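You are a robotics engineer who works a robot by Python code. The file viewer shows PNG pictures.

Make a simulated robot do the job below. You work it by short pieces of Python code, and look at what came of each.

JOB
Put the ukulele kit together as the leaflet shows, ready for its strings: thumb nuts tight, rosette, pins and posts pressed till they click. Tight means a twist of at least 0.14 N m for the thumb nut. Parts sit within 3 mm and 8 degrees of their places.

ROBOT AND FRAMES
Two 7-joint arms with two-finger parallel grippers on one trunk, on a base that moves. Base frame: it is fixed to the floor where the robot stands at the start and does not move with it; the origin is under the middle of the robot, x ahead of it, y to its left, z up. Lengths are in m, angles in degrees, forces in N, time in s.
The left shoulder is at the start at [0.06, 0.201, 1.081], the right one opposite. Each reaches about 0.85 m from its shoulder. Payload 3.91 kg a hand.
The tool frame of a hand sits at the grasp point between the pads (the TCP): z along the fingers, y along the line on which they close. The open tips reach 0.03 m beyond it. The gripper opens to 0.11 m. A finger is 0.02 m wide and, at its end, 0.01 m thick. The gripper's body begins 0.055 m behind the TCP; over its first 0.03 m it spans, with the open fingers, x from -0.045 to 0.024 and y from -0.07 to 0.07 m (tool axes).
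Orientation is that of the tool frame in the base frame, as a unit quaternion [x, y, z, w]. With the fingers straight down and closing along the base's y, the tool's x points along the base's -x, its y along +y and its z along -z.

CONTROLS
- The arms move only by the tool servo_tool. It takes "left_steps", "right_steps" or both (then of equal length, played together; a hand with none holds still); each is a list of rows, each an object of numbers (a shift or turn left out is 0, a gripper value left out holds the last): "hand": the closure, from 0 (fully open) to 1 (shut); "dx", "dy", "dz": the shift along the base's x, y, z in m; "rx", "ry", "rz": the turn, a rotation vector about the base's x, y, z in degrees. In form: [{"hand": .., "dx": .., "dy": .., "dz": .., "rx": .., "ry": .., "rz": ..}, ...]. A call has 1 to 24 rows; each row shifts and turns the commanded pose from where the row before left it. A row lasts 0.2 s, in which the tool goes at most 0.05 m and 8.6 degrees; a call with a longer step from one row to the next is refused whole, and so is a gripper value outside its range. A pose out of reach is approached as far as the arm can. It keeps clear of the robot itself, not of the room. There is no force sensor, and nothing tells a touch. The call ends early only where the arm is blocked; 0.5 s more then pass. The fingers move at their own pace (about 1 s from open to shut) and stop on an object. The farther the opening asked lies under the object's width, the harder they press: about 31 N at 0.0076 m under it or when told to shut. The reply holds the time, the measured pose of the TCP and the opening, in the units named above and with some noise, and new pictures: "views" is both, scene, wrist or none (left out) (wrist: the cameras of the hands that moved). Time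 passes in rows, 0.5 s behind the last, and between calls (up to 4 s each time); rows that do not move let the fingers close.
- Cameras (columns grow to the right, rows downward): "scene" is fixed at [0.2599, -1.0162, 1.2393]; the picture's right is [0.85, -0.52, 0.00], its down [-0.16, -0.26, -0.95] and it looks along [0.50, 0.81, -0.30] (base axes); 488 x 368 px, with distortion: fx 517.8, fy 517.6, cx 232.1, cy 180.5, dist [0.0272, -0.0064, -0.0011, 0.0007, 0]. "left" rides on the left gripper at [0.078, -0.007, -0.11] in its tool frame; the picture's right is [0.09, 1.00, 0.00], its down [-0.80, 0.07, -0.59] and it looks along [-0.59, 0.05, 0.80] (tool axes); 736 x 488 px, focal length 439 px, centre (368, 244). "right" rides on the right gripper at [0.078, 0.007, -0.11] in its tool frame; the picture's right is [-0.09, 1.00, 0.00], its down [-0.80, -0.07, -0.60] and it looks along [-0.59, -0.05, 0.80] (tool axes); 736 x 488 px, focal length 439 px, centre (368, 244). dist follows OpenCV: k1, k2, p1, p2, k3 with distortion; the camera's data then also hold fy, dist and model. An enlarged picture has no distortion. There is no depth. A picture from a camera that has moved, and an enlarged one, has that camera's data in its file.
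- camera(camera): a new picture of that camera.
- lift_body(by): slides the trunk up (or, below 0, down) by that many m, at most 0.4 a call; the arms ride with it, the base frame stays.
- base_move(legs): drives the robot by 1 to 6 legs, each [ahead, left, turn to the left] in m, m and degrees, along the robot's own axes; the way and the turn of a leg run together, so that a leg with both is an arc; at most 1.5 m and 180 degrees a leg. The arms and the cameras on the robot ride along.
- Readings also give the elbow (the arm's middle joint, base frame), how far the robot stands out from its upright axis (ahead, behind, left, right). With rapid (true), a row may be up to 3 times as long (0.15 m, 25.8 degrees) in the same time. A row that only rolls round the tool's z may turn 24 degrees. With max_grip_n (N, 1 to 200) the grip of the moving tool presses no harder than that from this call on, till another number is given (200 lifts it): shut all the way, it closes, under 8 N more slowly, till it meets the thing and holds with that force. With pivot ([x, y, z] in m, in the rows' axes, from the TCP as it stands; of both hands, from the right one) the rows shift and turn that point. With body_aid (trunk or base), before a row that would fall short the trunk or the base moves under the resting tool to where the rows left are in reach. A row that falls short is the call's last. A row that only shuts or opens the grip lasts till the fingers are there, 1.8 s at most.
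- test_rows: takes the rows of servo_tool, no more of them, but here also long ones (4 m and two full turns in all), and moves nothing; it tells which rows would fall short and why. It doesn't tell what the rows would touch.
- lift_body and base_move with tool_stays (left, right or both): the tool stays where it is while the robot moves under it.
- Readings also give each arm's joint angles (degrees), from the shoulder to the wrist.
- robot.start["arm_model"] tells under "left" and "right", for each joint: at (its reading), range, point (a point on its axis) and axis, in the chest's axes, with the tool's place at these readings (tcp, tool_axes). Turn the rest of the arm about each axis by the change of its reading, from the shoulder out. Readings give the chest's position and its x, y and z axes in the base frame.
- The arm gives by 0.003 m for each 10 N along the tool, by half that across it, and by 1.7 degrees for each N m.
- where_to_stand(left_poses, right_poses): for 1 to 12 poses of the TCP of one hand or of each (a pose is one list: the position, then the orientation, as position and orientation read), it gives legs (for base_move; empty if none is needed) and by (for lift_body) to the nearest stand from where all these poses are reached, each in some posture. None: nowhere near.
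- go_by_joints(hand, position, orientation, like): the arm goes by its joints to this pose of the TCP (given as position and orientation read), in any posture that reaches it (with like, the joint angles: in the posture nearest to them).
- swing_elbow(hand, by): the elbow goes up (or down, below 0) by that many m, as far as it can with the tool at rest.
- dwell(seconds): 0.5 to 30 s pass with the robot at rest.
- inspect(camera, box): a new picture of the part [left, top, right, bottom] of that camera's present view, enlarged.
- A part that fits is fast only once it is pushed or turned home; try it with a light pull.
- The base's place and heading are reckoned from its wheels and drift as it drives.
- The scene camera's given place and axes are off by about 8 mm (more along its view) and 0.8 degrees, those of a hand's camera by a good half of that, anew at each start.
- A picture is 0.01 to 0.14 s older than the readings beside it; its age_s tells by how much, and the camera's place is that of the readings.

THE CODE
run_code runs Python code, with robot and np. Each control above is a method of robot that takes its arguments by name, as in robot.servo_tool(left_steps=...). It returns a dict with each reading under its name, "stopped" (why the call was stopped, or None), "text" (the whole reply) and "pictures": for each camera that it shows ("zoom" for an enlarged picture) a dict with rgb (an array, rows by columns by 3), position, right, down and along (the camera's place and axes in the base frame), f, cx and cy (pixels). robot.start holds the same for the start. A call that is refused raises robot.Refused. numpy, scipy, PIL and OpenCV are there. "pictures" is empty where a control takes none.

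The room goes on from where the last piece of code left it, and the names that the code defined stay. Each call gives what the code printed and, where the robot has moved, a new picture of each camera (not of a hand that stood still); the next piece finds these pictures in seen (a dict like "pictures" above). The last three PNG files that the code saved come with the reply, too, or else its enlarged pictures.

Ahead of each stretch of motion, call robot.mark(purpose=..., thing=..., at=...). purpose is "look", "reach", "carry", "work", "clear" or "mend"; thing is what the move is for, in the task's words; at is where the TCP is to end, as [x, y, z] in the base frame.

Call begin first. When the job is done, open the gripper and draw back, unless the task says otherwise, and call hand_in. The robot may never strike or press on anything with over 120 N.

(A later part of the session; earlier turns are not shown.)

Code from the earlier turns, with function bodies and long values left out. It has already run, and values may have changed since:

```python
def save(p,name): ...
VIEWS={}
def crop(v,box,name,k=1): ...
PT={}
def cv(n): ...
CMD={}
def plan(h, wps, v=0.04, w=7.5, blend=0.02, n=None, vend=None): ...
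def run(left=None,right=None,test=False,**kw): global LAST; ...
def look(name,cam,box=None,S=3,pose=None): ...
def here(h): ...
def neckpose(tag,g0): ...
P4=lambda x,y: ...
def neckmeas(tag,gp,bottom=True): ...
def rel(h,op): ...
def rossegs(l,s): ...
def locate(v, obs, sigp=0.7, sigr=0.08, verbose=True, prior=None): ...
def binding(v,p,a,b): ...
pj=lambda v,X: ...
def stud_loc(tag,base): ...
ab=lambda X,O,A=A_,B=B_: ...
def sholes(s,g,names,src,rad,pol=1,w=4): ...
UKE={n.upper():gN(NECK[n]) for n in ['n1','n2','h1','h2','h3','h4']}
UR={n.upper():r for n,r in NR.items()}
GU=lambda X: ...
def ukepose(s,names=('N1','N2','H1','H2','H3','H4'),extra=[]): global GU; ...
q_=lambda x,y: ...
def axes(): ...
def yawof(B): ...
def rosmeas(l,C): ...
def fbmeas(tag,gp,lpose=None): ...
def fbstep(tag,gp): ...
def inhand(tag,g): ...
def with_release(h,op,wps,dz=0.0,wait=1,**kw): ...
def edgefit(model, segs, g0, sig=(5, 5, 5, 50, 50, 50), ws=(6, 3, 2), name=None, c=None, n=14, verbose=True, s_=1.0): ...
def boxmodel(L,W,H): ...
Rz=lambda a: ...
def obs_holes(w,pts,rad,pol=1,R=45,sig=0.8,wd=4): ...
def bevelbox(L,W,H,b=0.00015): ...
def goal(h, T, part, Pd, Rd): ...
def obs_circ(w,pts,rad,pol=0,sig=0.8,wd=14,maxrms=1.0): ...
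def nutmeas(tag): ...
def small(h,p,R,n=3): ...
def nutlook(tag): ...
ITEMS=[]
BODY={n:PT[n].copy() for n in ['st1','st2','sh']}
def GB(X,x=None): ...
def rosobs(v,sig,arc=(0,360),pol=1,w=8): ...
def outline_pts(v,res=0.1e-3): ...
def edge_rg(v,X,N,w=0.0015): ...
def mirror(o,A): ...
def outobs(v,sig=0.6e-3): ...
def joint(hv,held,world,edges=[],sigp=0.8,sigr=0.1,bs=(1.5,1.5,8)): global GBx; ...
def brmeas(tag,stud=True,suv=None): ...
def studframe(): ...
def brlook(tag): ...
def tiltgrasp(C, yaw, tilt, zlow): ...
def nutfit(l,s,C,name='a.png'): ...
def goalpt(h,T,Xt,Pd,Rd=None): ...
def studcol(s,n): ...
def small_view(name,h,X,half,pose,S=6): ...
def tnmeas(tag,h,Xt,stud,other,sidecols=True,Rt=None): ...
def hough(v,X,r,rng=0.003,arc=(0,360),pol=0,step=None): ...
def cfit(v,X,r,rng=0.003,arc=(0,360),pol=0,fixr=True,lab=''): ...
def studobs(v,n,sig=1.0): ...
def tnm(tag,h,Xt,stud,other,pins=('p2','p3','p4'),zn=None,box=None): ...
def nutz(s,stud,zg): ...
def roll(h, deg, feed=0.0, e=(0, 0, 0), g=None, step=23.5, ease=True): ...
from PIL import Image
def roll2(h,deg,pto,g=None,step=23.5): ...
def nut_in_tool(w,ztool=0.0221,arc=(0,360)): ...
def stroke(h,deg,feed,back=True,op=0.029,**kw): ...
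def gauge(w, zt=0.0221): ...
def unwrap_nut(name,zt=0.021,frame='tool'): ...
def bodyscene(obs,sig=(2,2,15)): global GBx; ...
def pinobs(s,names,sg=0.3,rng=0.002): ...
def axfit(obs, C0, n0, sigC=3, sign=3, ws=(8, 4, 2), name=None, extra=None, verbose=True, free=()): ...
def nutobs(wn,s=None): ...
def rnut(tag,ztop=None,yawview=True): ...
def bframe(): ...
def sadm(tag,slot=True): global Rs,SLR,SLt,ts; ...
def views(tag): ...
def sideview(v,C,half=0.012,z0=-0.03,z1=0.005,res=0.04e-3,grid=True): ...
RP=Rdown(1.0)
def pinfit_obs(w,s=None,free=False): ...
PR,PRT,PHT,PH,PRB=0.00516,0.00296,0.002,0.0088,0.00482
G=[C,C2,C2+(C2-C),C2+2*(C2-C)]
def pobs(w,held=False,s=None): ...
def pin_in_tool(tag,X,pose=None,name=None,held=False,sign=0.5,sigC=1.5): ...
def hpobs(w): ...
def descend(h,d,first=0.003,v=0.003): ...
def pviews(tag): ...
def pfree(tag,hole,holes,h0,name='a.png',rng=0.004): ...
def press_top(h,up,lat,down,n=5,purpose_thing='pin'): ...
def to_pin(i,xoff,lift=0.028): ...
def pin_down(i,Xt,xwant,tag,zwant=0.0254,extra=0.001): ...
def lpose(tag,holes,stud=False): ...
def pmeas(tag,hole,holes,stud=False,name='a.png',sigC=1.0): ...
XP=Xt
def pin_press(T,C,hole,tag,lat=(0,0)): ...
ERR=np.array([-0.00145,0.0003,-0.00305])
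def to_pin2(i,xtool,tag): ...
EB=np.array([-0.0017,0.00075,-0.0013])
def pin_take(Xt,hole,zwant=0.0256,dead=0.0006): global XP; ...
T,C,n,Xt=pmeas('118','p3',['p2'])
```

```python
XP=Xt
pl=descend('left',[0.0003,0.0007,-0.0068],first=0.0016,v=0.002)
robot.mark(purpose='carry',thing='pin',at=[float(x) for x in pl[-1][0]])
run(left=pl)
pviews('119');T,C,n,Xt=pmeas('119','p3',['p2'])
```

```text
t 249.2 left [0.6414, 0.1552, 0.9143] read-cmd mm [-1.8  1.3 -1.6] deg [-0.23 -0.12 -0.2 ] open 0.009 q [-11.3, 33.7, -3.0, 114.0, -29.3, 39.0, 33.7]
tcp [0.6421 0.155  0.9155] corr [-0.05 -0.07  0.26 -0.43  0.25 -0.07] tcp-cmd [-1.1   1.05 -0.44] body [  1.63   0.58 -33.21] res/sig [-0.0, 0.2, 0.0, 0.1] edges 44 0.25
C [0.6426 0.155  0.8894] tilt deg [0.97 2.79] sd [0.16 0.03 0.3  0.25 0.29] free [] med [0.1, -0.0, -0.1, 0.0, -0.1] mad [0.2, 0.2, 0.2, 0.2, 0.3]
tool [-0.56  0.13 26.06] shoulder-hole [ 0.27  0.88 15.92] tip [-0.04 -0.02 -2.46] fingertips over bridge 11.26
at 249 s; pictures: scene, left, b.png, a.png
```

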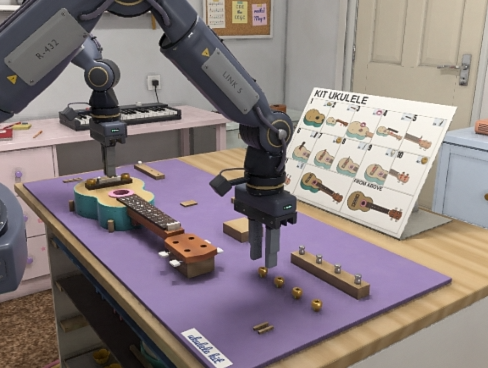

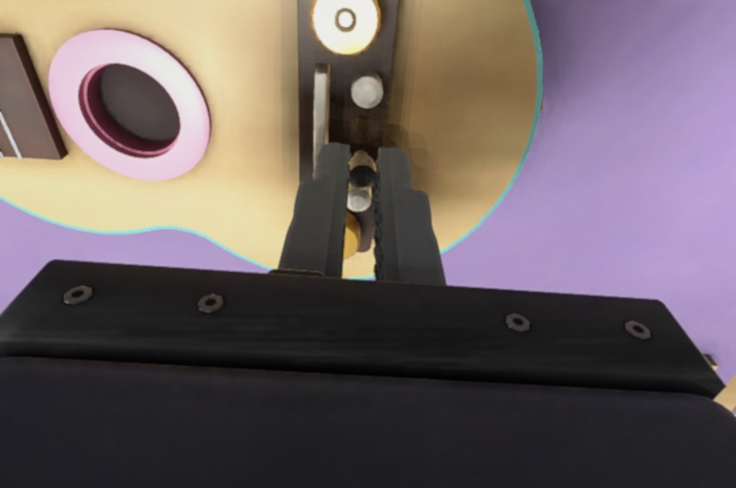

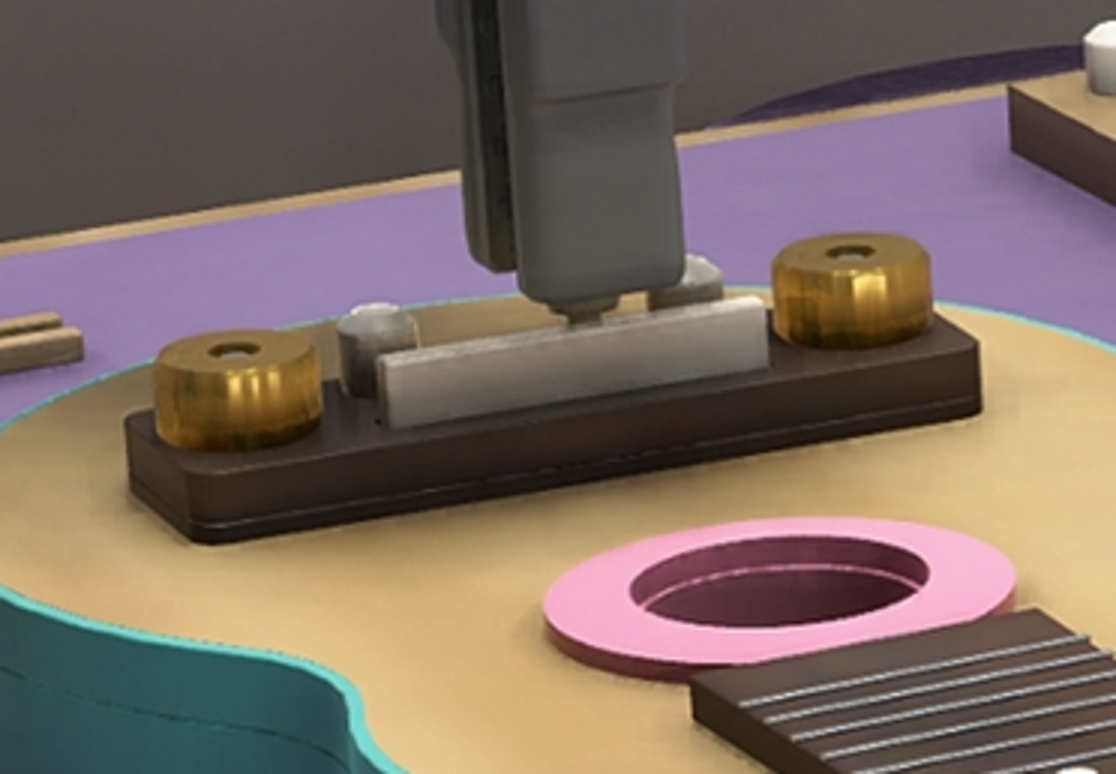

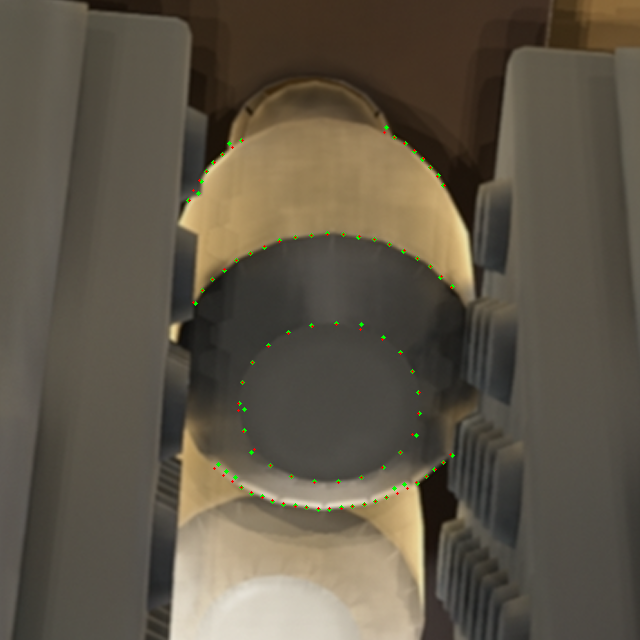

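```python
c=CMD['left'][0].copy();run(left=small('left',c+[0,-0.0002,-0.002],CMD['left'][1],2))
T=(T[0]-[0,0,0.0018],T[1]);C=C-[0,0,0.0014]
T=pin_press(T,C,'p3','120',lat=(-0.0008,-0.0005)) 
crop(cv('S120'),[0,0,372,258],'b.png',3)
```

```text
t 249.8 left [0.641, 0.154, 0.9129] read-cmd mm [-2.2  0.3 -1. ] deg [-0.23 -0.12 -0.2 ] open 0.009 q [-11.2, 34.1, -3.2, 114.0, -29.4, 38.7, 33.8]
t 250.7 left [0.641, 0.1537, 0.9126] read-cmd mm [-2.2 -0.  -1.3] deg [-0.23 -0.   -0.31] open 0.0158 q [-11.2, 34.1, -3.1, 114.0, -29.3, 38.7, 33.6]
t 253.1 left [0.6408, 0.153, 0.915] read-cmd mm [-1.6 -0.2  6.6] deg [-0.23 -0.23 -0.31] open 0.0 q [-11.5, 34.0, -3.2, 114.0, -29.3, 38.7, 33.8]
tcp [0.6436 0.1513 0.9149] corr [ 2.64 -1.27  0.27  9.43  6.56  1.2 ] tcp-cmd [ 1.22 -1.9   6.46] body [  1.6    0.65 -33.45] res/sig [-0.6, 0.1, -39.1, 4.5] edges 43 2.2
fingertips over bridge 10.66 [ 1.2 -2.8 41.4]
at 253 s; pictures: scene, left, b.png
```

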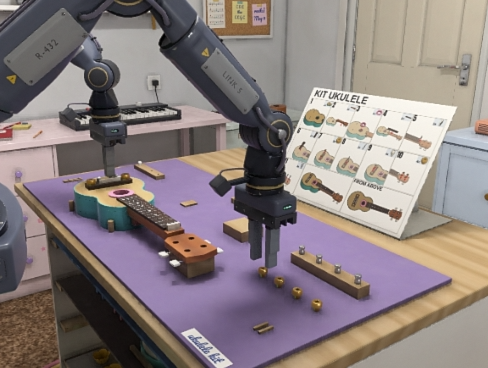

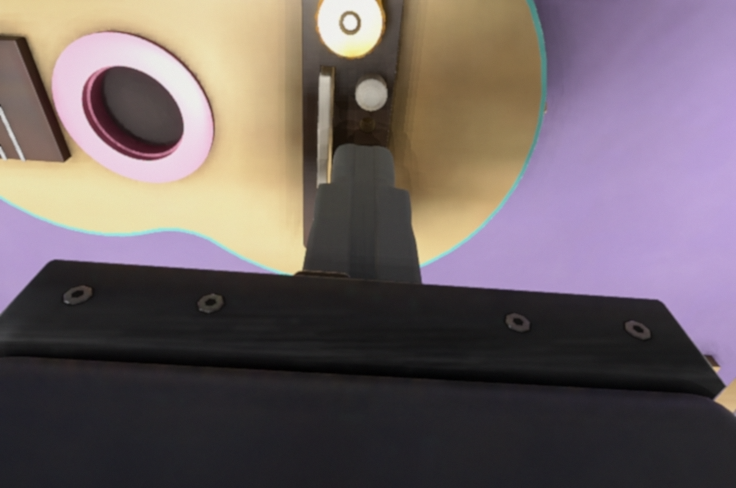

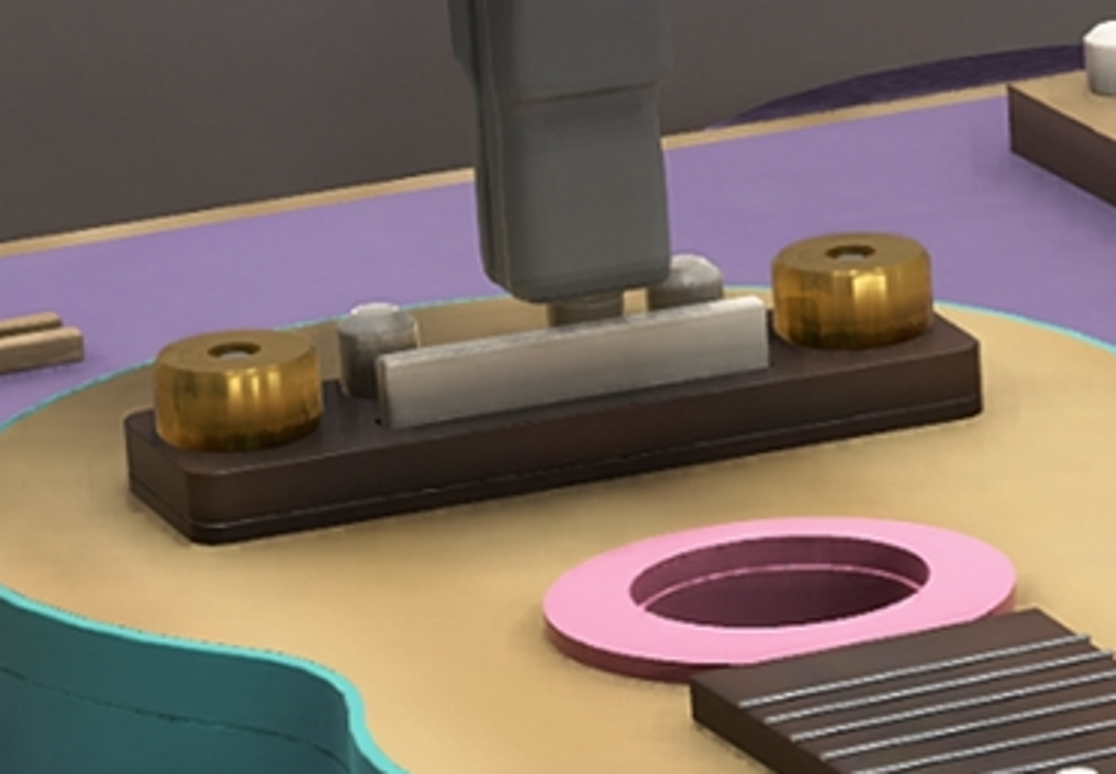

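```python
for n_ in ['L120','L120n']: VIEWS[n_].pop('tcp',None)
GBx=np.array([1.6,0.55,-33.3])
T=lpose('120',['p2']);ITEMS.clear();ft=(T[0][2]-0.0307-0.8735)*1000;print(ft,((T[0]-GB(BODY['p3']))*1000).round(1))
if ft<10.8:
    Xt,nt=to_pin2(3,0.0,'121')
```

```text
tcp [0.6415 0.1534 0.9147] corr [ 0.55  0.77  0.1  -0.52  0.19  0.17] tcp-cmd [-0.87  0.15  6.29] body [  1.6    0.49 -33.26] res/sig [-0.1, 0.4, 0.1, 0.1] edges 43 0.27
10.490408736744783 [-0.9 -0.6 41.2]
14 every row is in reach
t 256.3 left [0.8241, 0.4266, 0.8556] read-cmd mm [-2.6  1.7 -2.1] deg [-0.23 -0.12 -0.2 ] open 0.0202 q [22.1, 58.5, -1.1, 54.3, -19.9, 60.7, -12.8]
C [0.8243 0.4254 0.8294] tilt deg [-0.03 -0.03] sd [0.15 0.03 0.28 0.24 0.27] free [] med [-0.0, 0.1, -0.1, 0.0] mad [0.2, 0.1, 0.1, 0.3]
pin in tool [ 0.11 -1.13 26.08] tcp-cmd [-2.3  1.7 -2.3]
at 256 s; pictures: scene, left, b.png, c.png, a.png
```

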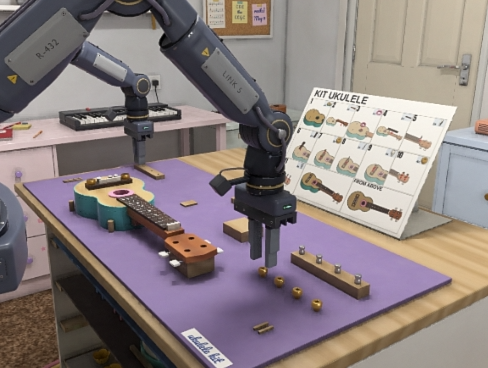

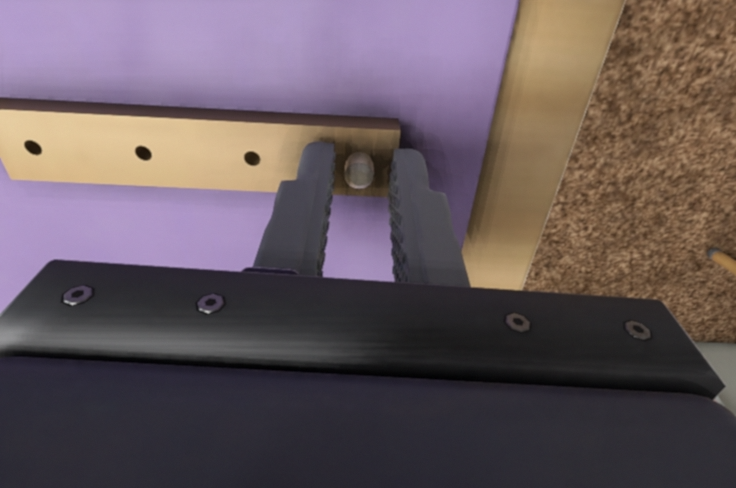

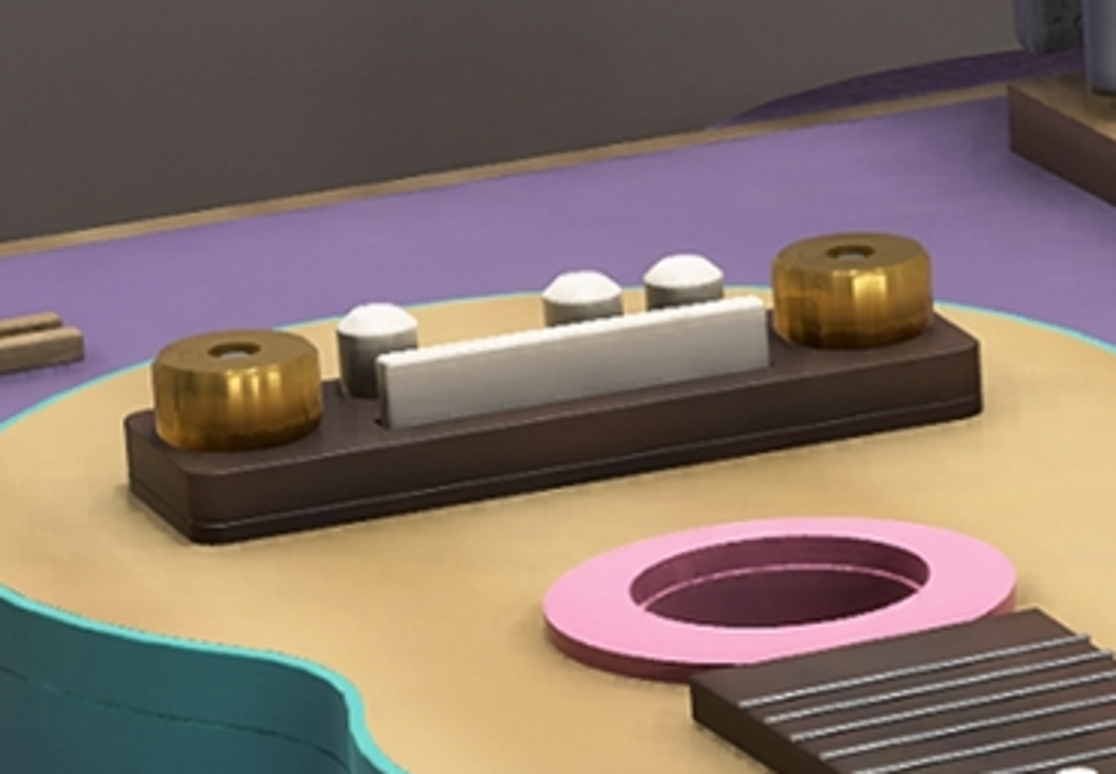

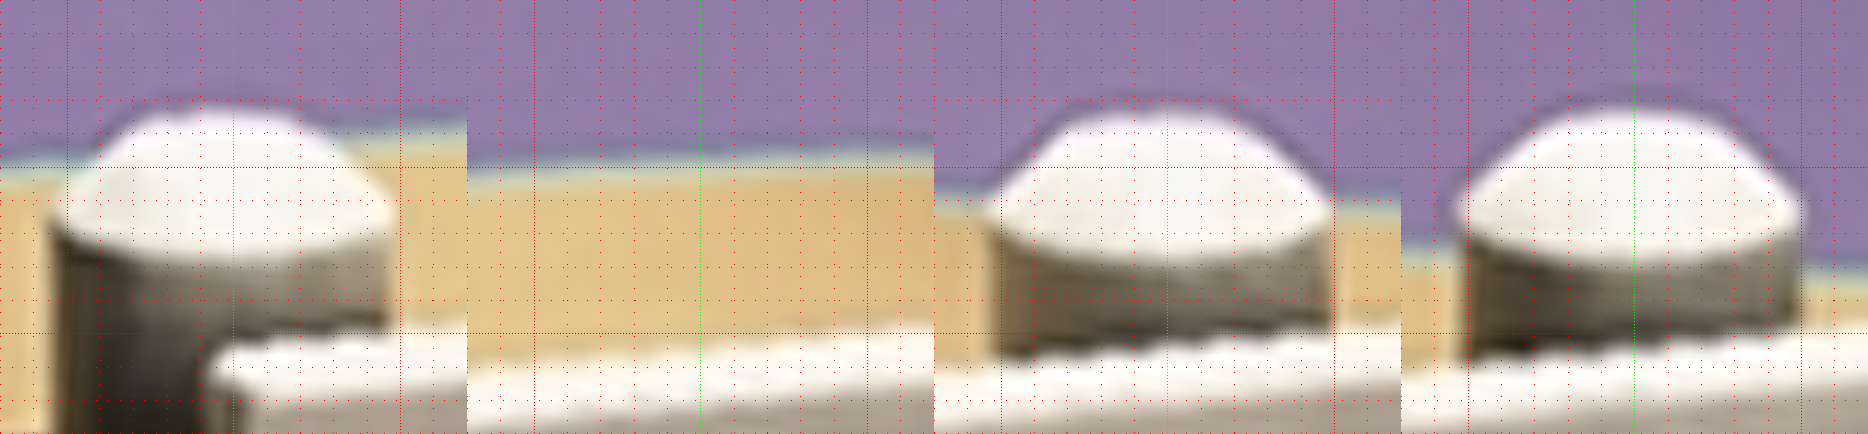

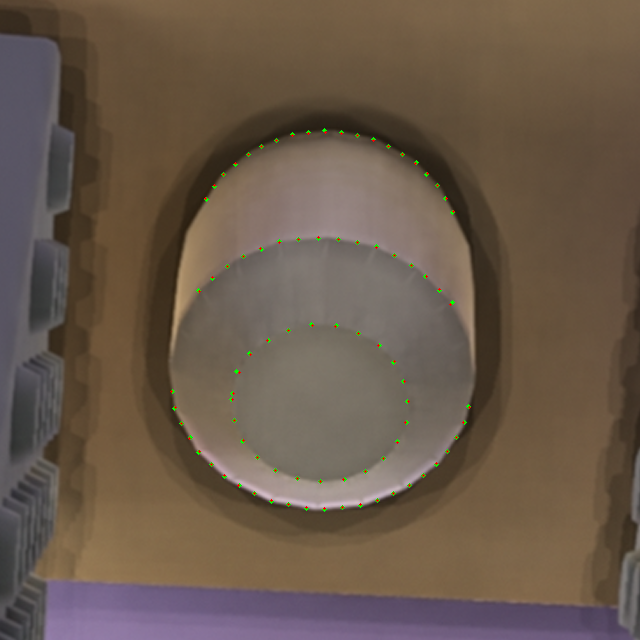

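```python
def pviews(tag):
    look('L'+tag,'left',[100,0,600,290],2);look('L'+tag+'n','left',[300,30,430,210],6,pose='L'+tag);s=cv(look('S'+tag,'scene',[78,160,140,203],6));crop(s,[0,0,372,258],'b.png',3)
pin_take(Xt*[1,2,1],'p2',dead=0.0004)
pviews('122');T,C,n,Xt=pmeas('122','p2',[],True);save(cv('L122n'),'c.png')
```

```text
t 257.2 left [0.8246, 0.4257, 0.8549] read-cmd mm [-2.1  1.9 -2.5] deg [-0.23 -0.12 -0.2 ] open 0.009 q [22.0, 58.6, -1.2, 54.4, -19.9, 60.6, -12.6]
14 every row is in reach
t 260.5 left [0.6254, 0.1537, 0.9216] read-cmd mm [-4.8  0.7 -0.9] deg [-0.23 -0.12 -0.2 ] open 0.009 q [-12.8, 31.4, -3.8, 116.9, -28.9, 38.7, 34.3]
tcp [0.6271 0.1545 0.9217] corr [ 0.14  0.48 -0.26 -0.71  0.22  0.09] tcp-cmd [-3.07  1.5  -0.77] body [  1.61   0.49 -33.25] res/sig [0.0, 0.4, 0.1, 0.1] edges 41 0.27
C [0.6271 0.1545 0.8961] tilt deg [0.27 0.52] sd [0.16 0.03 0.31 0.24 0.31] free [] med [0.1, -0.1, -0.1, 0.2, -0.1] mad [0.6, 0.3, 0.1, 0.3, 0.3]
tool [ 0.03  0.07 25.59] shoulder-hole [-1.27  0.71 22.59] tip [-1.35  0.54  4.19] fingertips over bridge 17.48
at 260 s; pictures: scene, left, b.png, a.png, c.png
```

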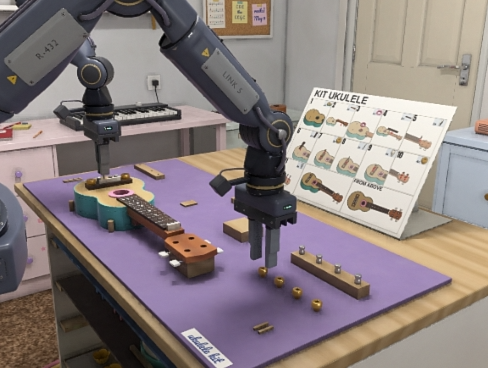

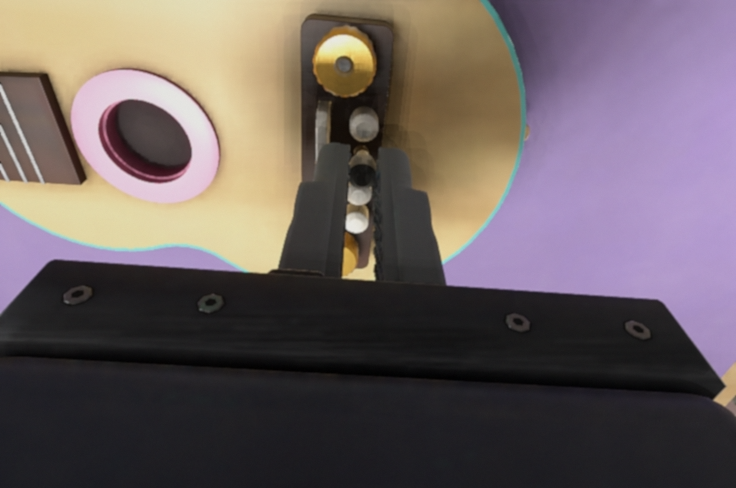

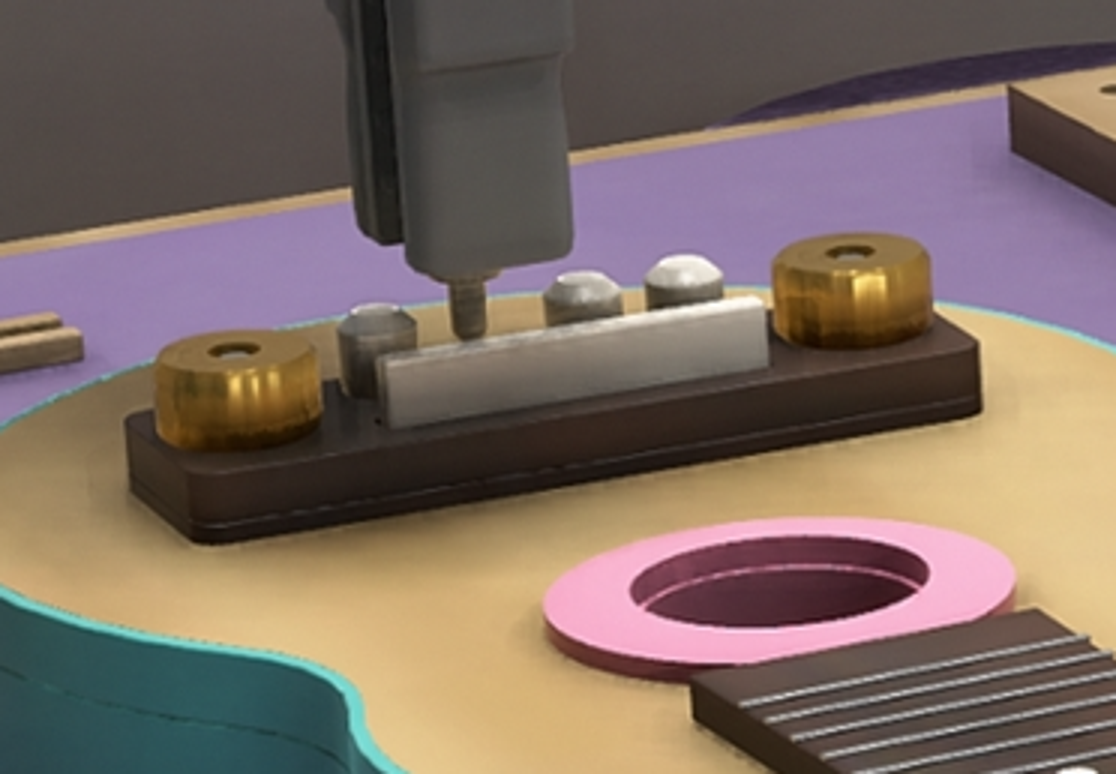

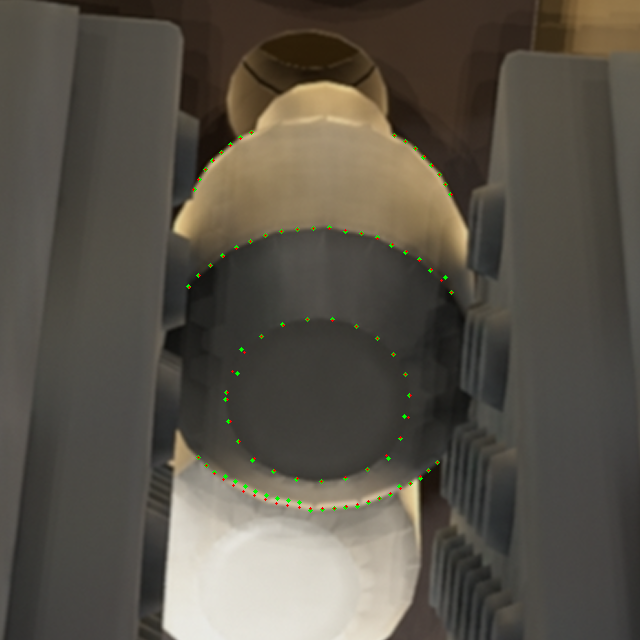

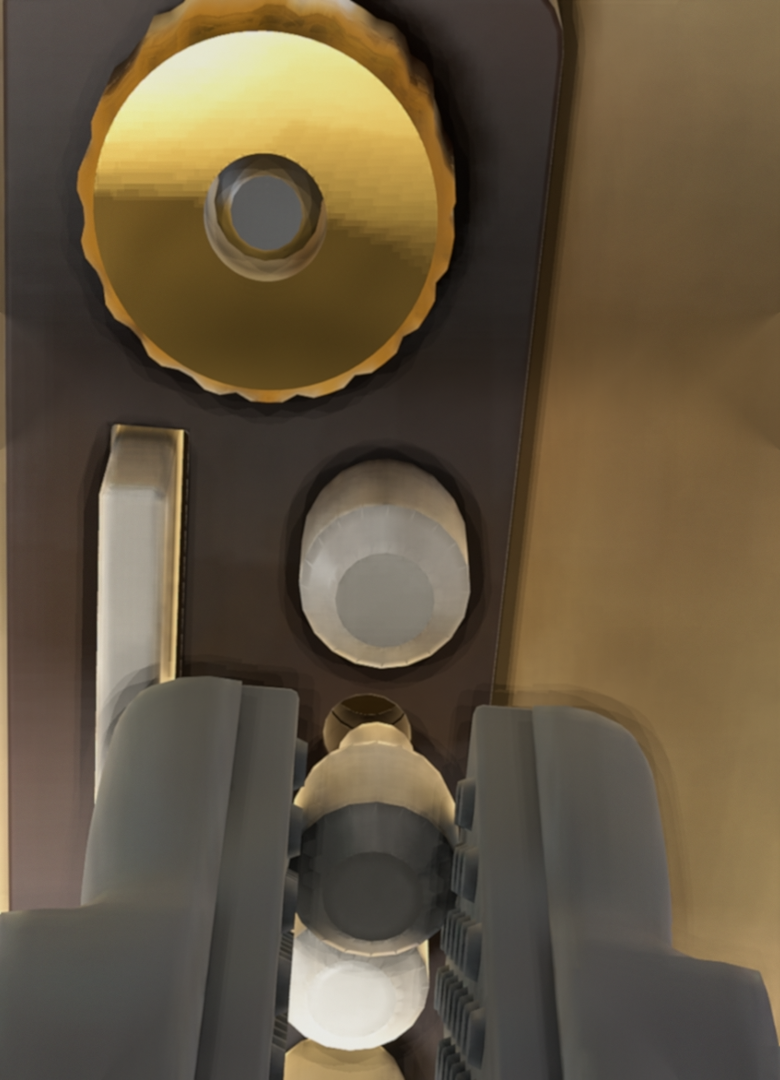

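```python
XP=Xt
pl=descend('left',[0.0004,-0.0001,-0.0084],first=0.003,v=0.002)
robot.mark(purpose='carry',thing='pin',at=[float(x) for x in pl[-1][0]])
run(left=pl)
pviews('123');T,C,n,Xt=pmeas('123','p2',[],True)
```

```text
t 261.8 left [0.6289, 0.153, 0.9139] read-cmd mm [-1.7  0.1 -0.2] deg [-0.34 -0.   -0.31] open 0.009 q [-12.4, 32.7, -4.0, 116.7, -29.1, 37.6, 34.2]
tcp [0.6287 0.1541 0.9142] corr [-0.09  1.35  0.47 -0.17  0.35  0.01] tcp-cmd [-1.88  1.16  0.19] body [  1.58   0.42 -33.35] res/sig [0.2, 0.6, 0.0, 0.1] edges 40 0.28
C [0.6286 0.154  0.8889] tilt deg [0.33 0.61] sd [0.16 0.03 0.3  0.24 0.28] free [] med [0.0, 0.0, -0.1, 0.1, -0.1] mad [0.5, 0.3, 0.1, 0.2, 0.3]
tool [ 0.12  0.05 25.38] shoulder-hole [ 0.21  0.25 15.35] tip [ 0.11  0.06 -3.05] fingertips over bridge 10.04
at 262 s; pictures: scene, left, b.png, a.png
```

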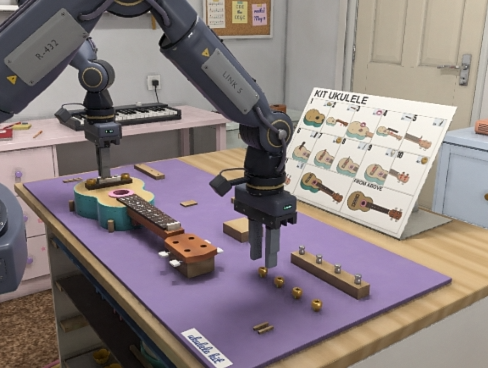

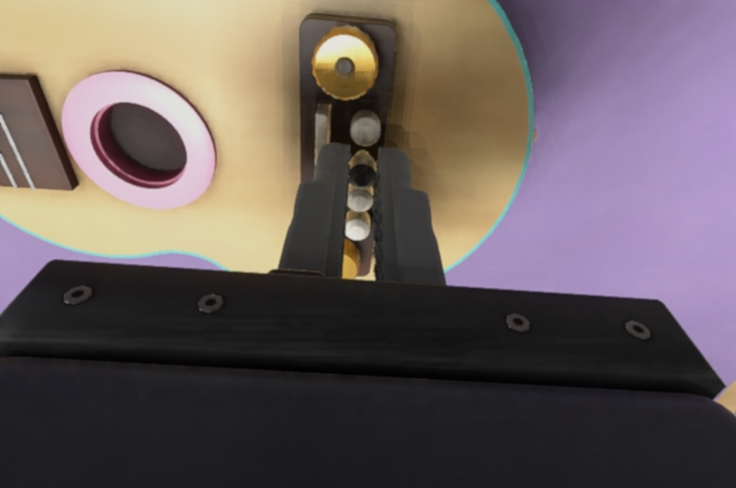

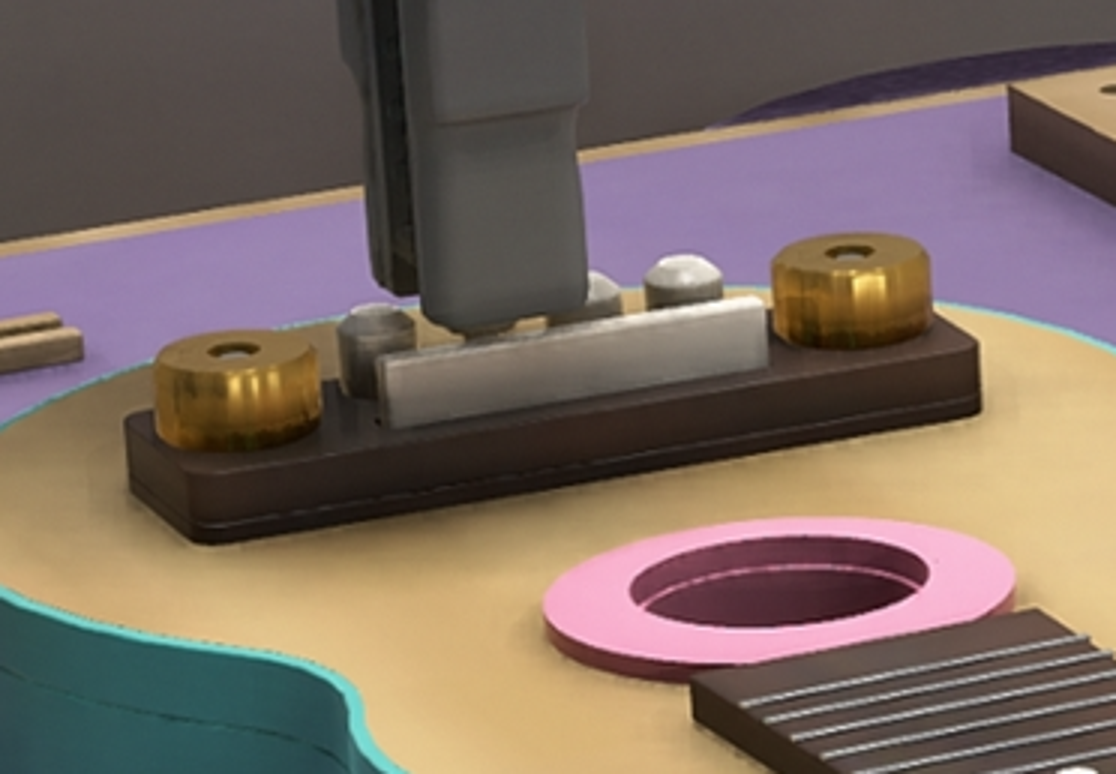

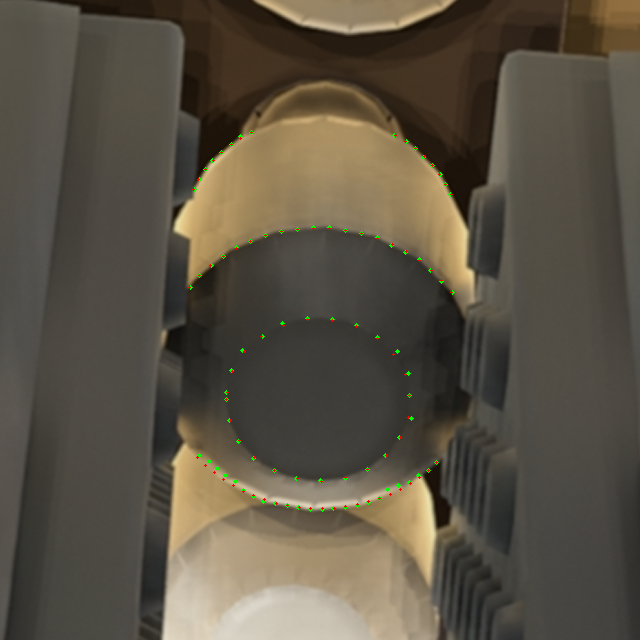

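```python
def pin_press(T,C,hole,tag,lat=(0,0)):
    H=GB(BODY[hole]);ft=T[0][2]-0.0307-0.8735;top=C[2]+PHT-0.8735
    up=top+0.0025-ft;c,R_,_=CMD['left']
    robot.mark(purpose='work',thing='pin',at=[float(x) for x in np.r_[c[:2],0.8735+0.0108+0.0307]])
    run(left=rel('left',0.016))
    zc=0.8735+0.0108+0.0307-0.0066
    run(left=press_top('left',up,lat,c[2]+up-zc,n=6))
    pviews(tag);T=lpose(tag,[],True);ITEMS.clear();print('fingertips over bridge',round((T[0][2]-0.0307-0.8735)*1000,2),((T[0]-H)*1000).round(1));return T
T=pin_press((T[0]-[0,0,0.001],T[1]),C,'p2','124',lat=(-0.0011,0.0002))
```

```text
t 262.8 left [0.6296, 0.1535, 0.9137] read-cmd mm [-1.   0.6 -0.4] deg [ 0.11  0.12 -0.08] open 0.0161 q [-12.8, 32.8, -4.4, 116.7, -29.6, 37.4, 34.7]
t 265.6 left [0.6271, 0.1541, 0.9149] read-cmd mm [-2.4  1.   6.5] deg [ 0.12 -0.34 -0.2 ] open 0.0002 q [-13.2, 32.7, -4.6, 116.9, -29.7, 37.2, 35.0]
tcp [0.6278 0.1542 0.9145] corr [ 0.71  0.19 -0.25 -0.75  0.66 -0.15] tcp-cmd [-1.7   1.03  6.1 ] body [  1.54   0.47 -32.9 ] res/sig [-0.0, 0.5, 0.1, 0.3] edges 44 0.28
fingertips over bridge 10.3 [-0.6  0.4 41. ]
at 266 s; pictures: scene, left, b.png
```

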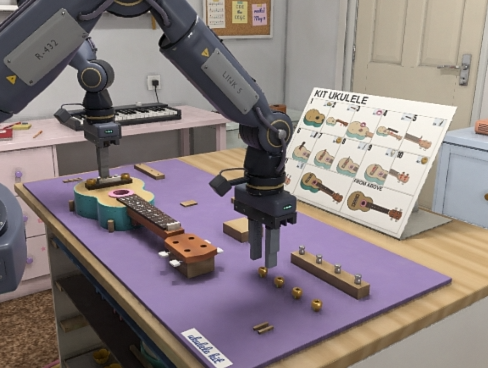

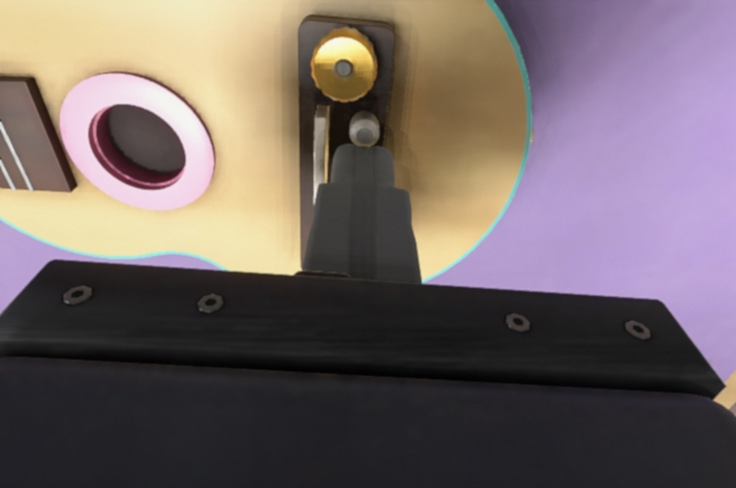

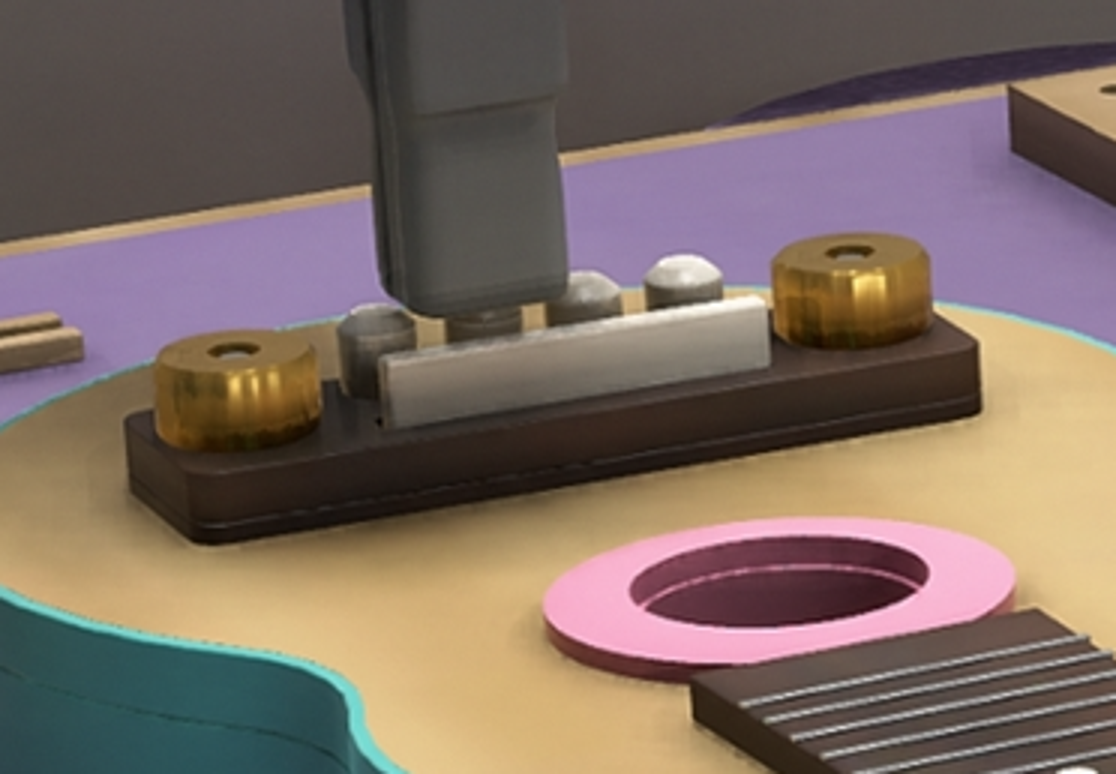

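```python
c=CMD['left'][0].copy();endL=np.array([0.57,0.30,1.0])
pl=plan('left',[(c+[0,0,0.012],None,0.0),(c+[0,0,0.04],None,0.05),(endL,None,0.05)],blend=0.02)
run(left=pl,test=True);robot.mark(purpose='clear',thing='pin',at=[float(x) for x in endL]);run(left=pl)
s=cv(look('S125','scene',[78,160,140,203],6))
Image.fromarray(np.hstack([sideview(s,GB(BODY[n]),0.007,-0.004,0.014,0.03e-3) for n in ['p1','p2','p3','p4']])).save('c.png')
wn=cv('L122n');H=GB(BODY['p1']);C,n=axfit(pobs(wn),H+[0,0,0.0088],[0,0,1],sigC=1,sign=1,ws=(8,4,2));print('p1 shoulder',(C-H)*1000)
s=cv(look('S126','scene',[150,215,235,290],6));crop(s,[0,0,510,450],'b.png',3)
print({k_:PT[k_].round(4) for k_ in ['bA','bB','bc1','bc2','bd1','bd2','k1','k2','k3','k4','la','lb','lc','ld','nk1','nk2','pg1','pr1']})
print(UKE,UR)
```

```text
7 every row is in reach
t 267.3 left [0.5687, 0.3017, 0.9986] read-cmd mm [-1.3  1.7 -1.4] deg [-0.46  0.11 -0.08] open 0.0502 q [3.2, 5.8, -8.6, 121.6, -24.1, 51.0, 4.3]
C [0.6144 0.1537 0.8827] tilt deg [-0.66  0.7 ] sd [0.16 0.02 0.36 0.3  0.3 ] free [] med [0.1, -0.3, -0.0, 0.0] mad [0.2, 0.4, 0.1, 0.3]
p1 shoulder [0.0112 0.2145 9.1843]
{'bA': array([ 0.5757, -0.3377,  0.8188]), 'bB': array([ 0.6425, -0.3886,  0.8188]), 'bc1': array([ 0.6115, -0.0174,  0.8632]), 'bc2': array([ 0.6717, -0.0144,  0.8633]), 'bd1': array([ 0.6285, -0.0004,  0.8632]), 'bd2': array([0.6529, 0.0008, 0.8632]), 'k1': array([ 0.6226, -0.211 ,  0.8384]), 'k2': array([ 0.6783, -0.2082,  0.8384]), 'k3': array([ 0.6818, -0.2757,  0.8384]), 'k4': array([ 0.6263, -0.2786,  0.8384]), 'la': array([ 0.5428, -0.4201,  0.8092]), 'lb': array([ 0.5648, -0.4189,  0.8092]), 'lc': array([ 0.5699, -0.5191,  0.8092]), 'ld': array([ 0.5478, -0.5201,  0.8092]), 'nk1': array([0.7811, 0.0602, 0.8563]), 'nk2': array([0.8236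, 0.0617, 0.8563]), 'pg1': array([ 0.584 , -0.0049,  0.8329]), 'pr1': array([0.8105, 0.439 , 0.8195])}
{'N1': array([ 0.6431, -0.0443,  0.8632]), 'N2': array([ 0.6488, -0.1541,  0.8633]), 'H1': array([ 0.6358, -0.2229,  0.8553]), 'H2': array([ 0.6688, -0.2212,  0.8553]), 'H3': array([ 0.638 , -0.2648,  0.8554]), 'H4': array([ 0.6709, -0.2631,  0.8554]), 'st1': array([0.5918, 0.1432, 0.883 ]), 'st2': array([0.6756, 0.1474, 0.8829]), 'sh': array([0.6374, 0.0656, 0.8637]), 'bd1': array([ 0.6286, -0.0004,  0.8633]), 'bd2': array([0.653 , 0.0008, 0.8633]), 'NS': array([ 0.6504, -0.1831,  0.8633])} {'N1': 0.0033, 'N2': 0.0033, 'H1': 0.0056, 'H2': 0.0056, 'H3': 0.0056, 'H4': 0.0056}
at 267 s; pictures: scene, left, c.png, b.png
```

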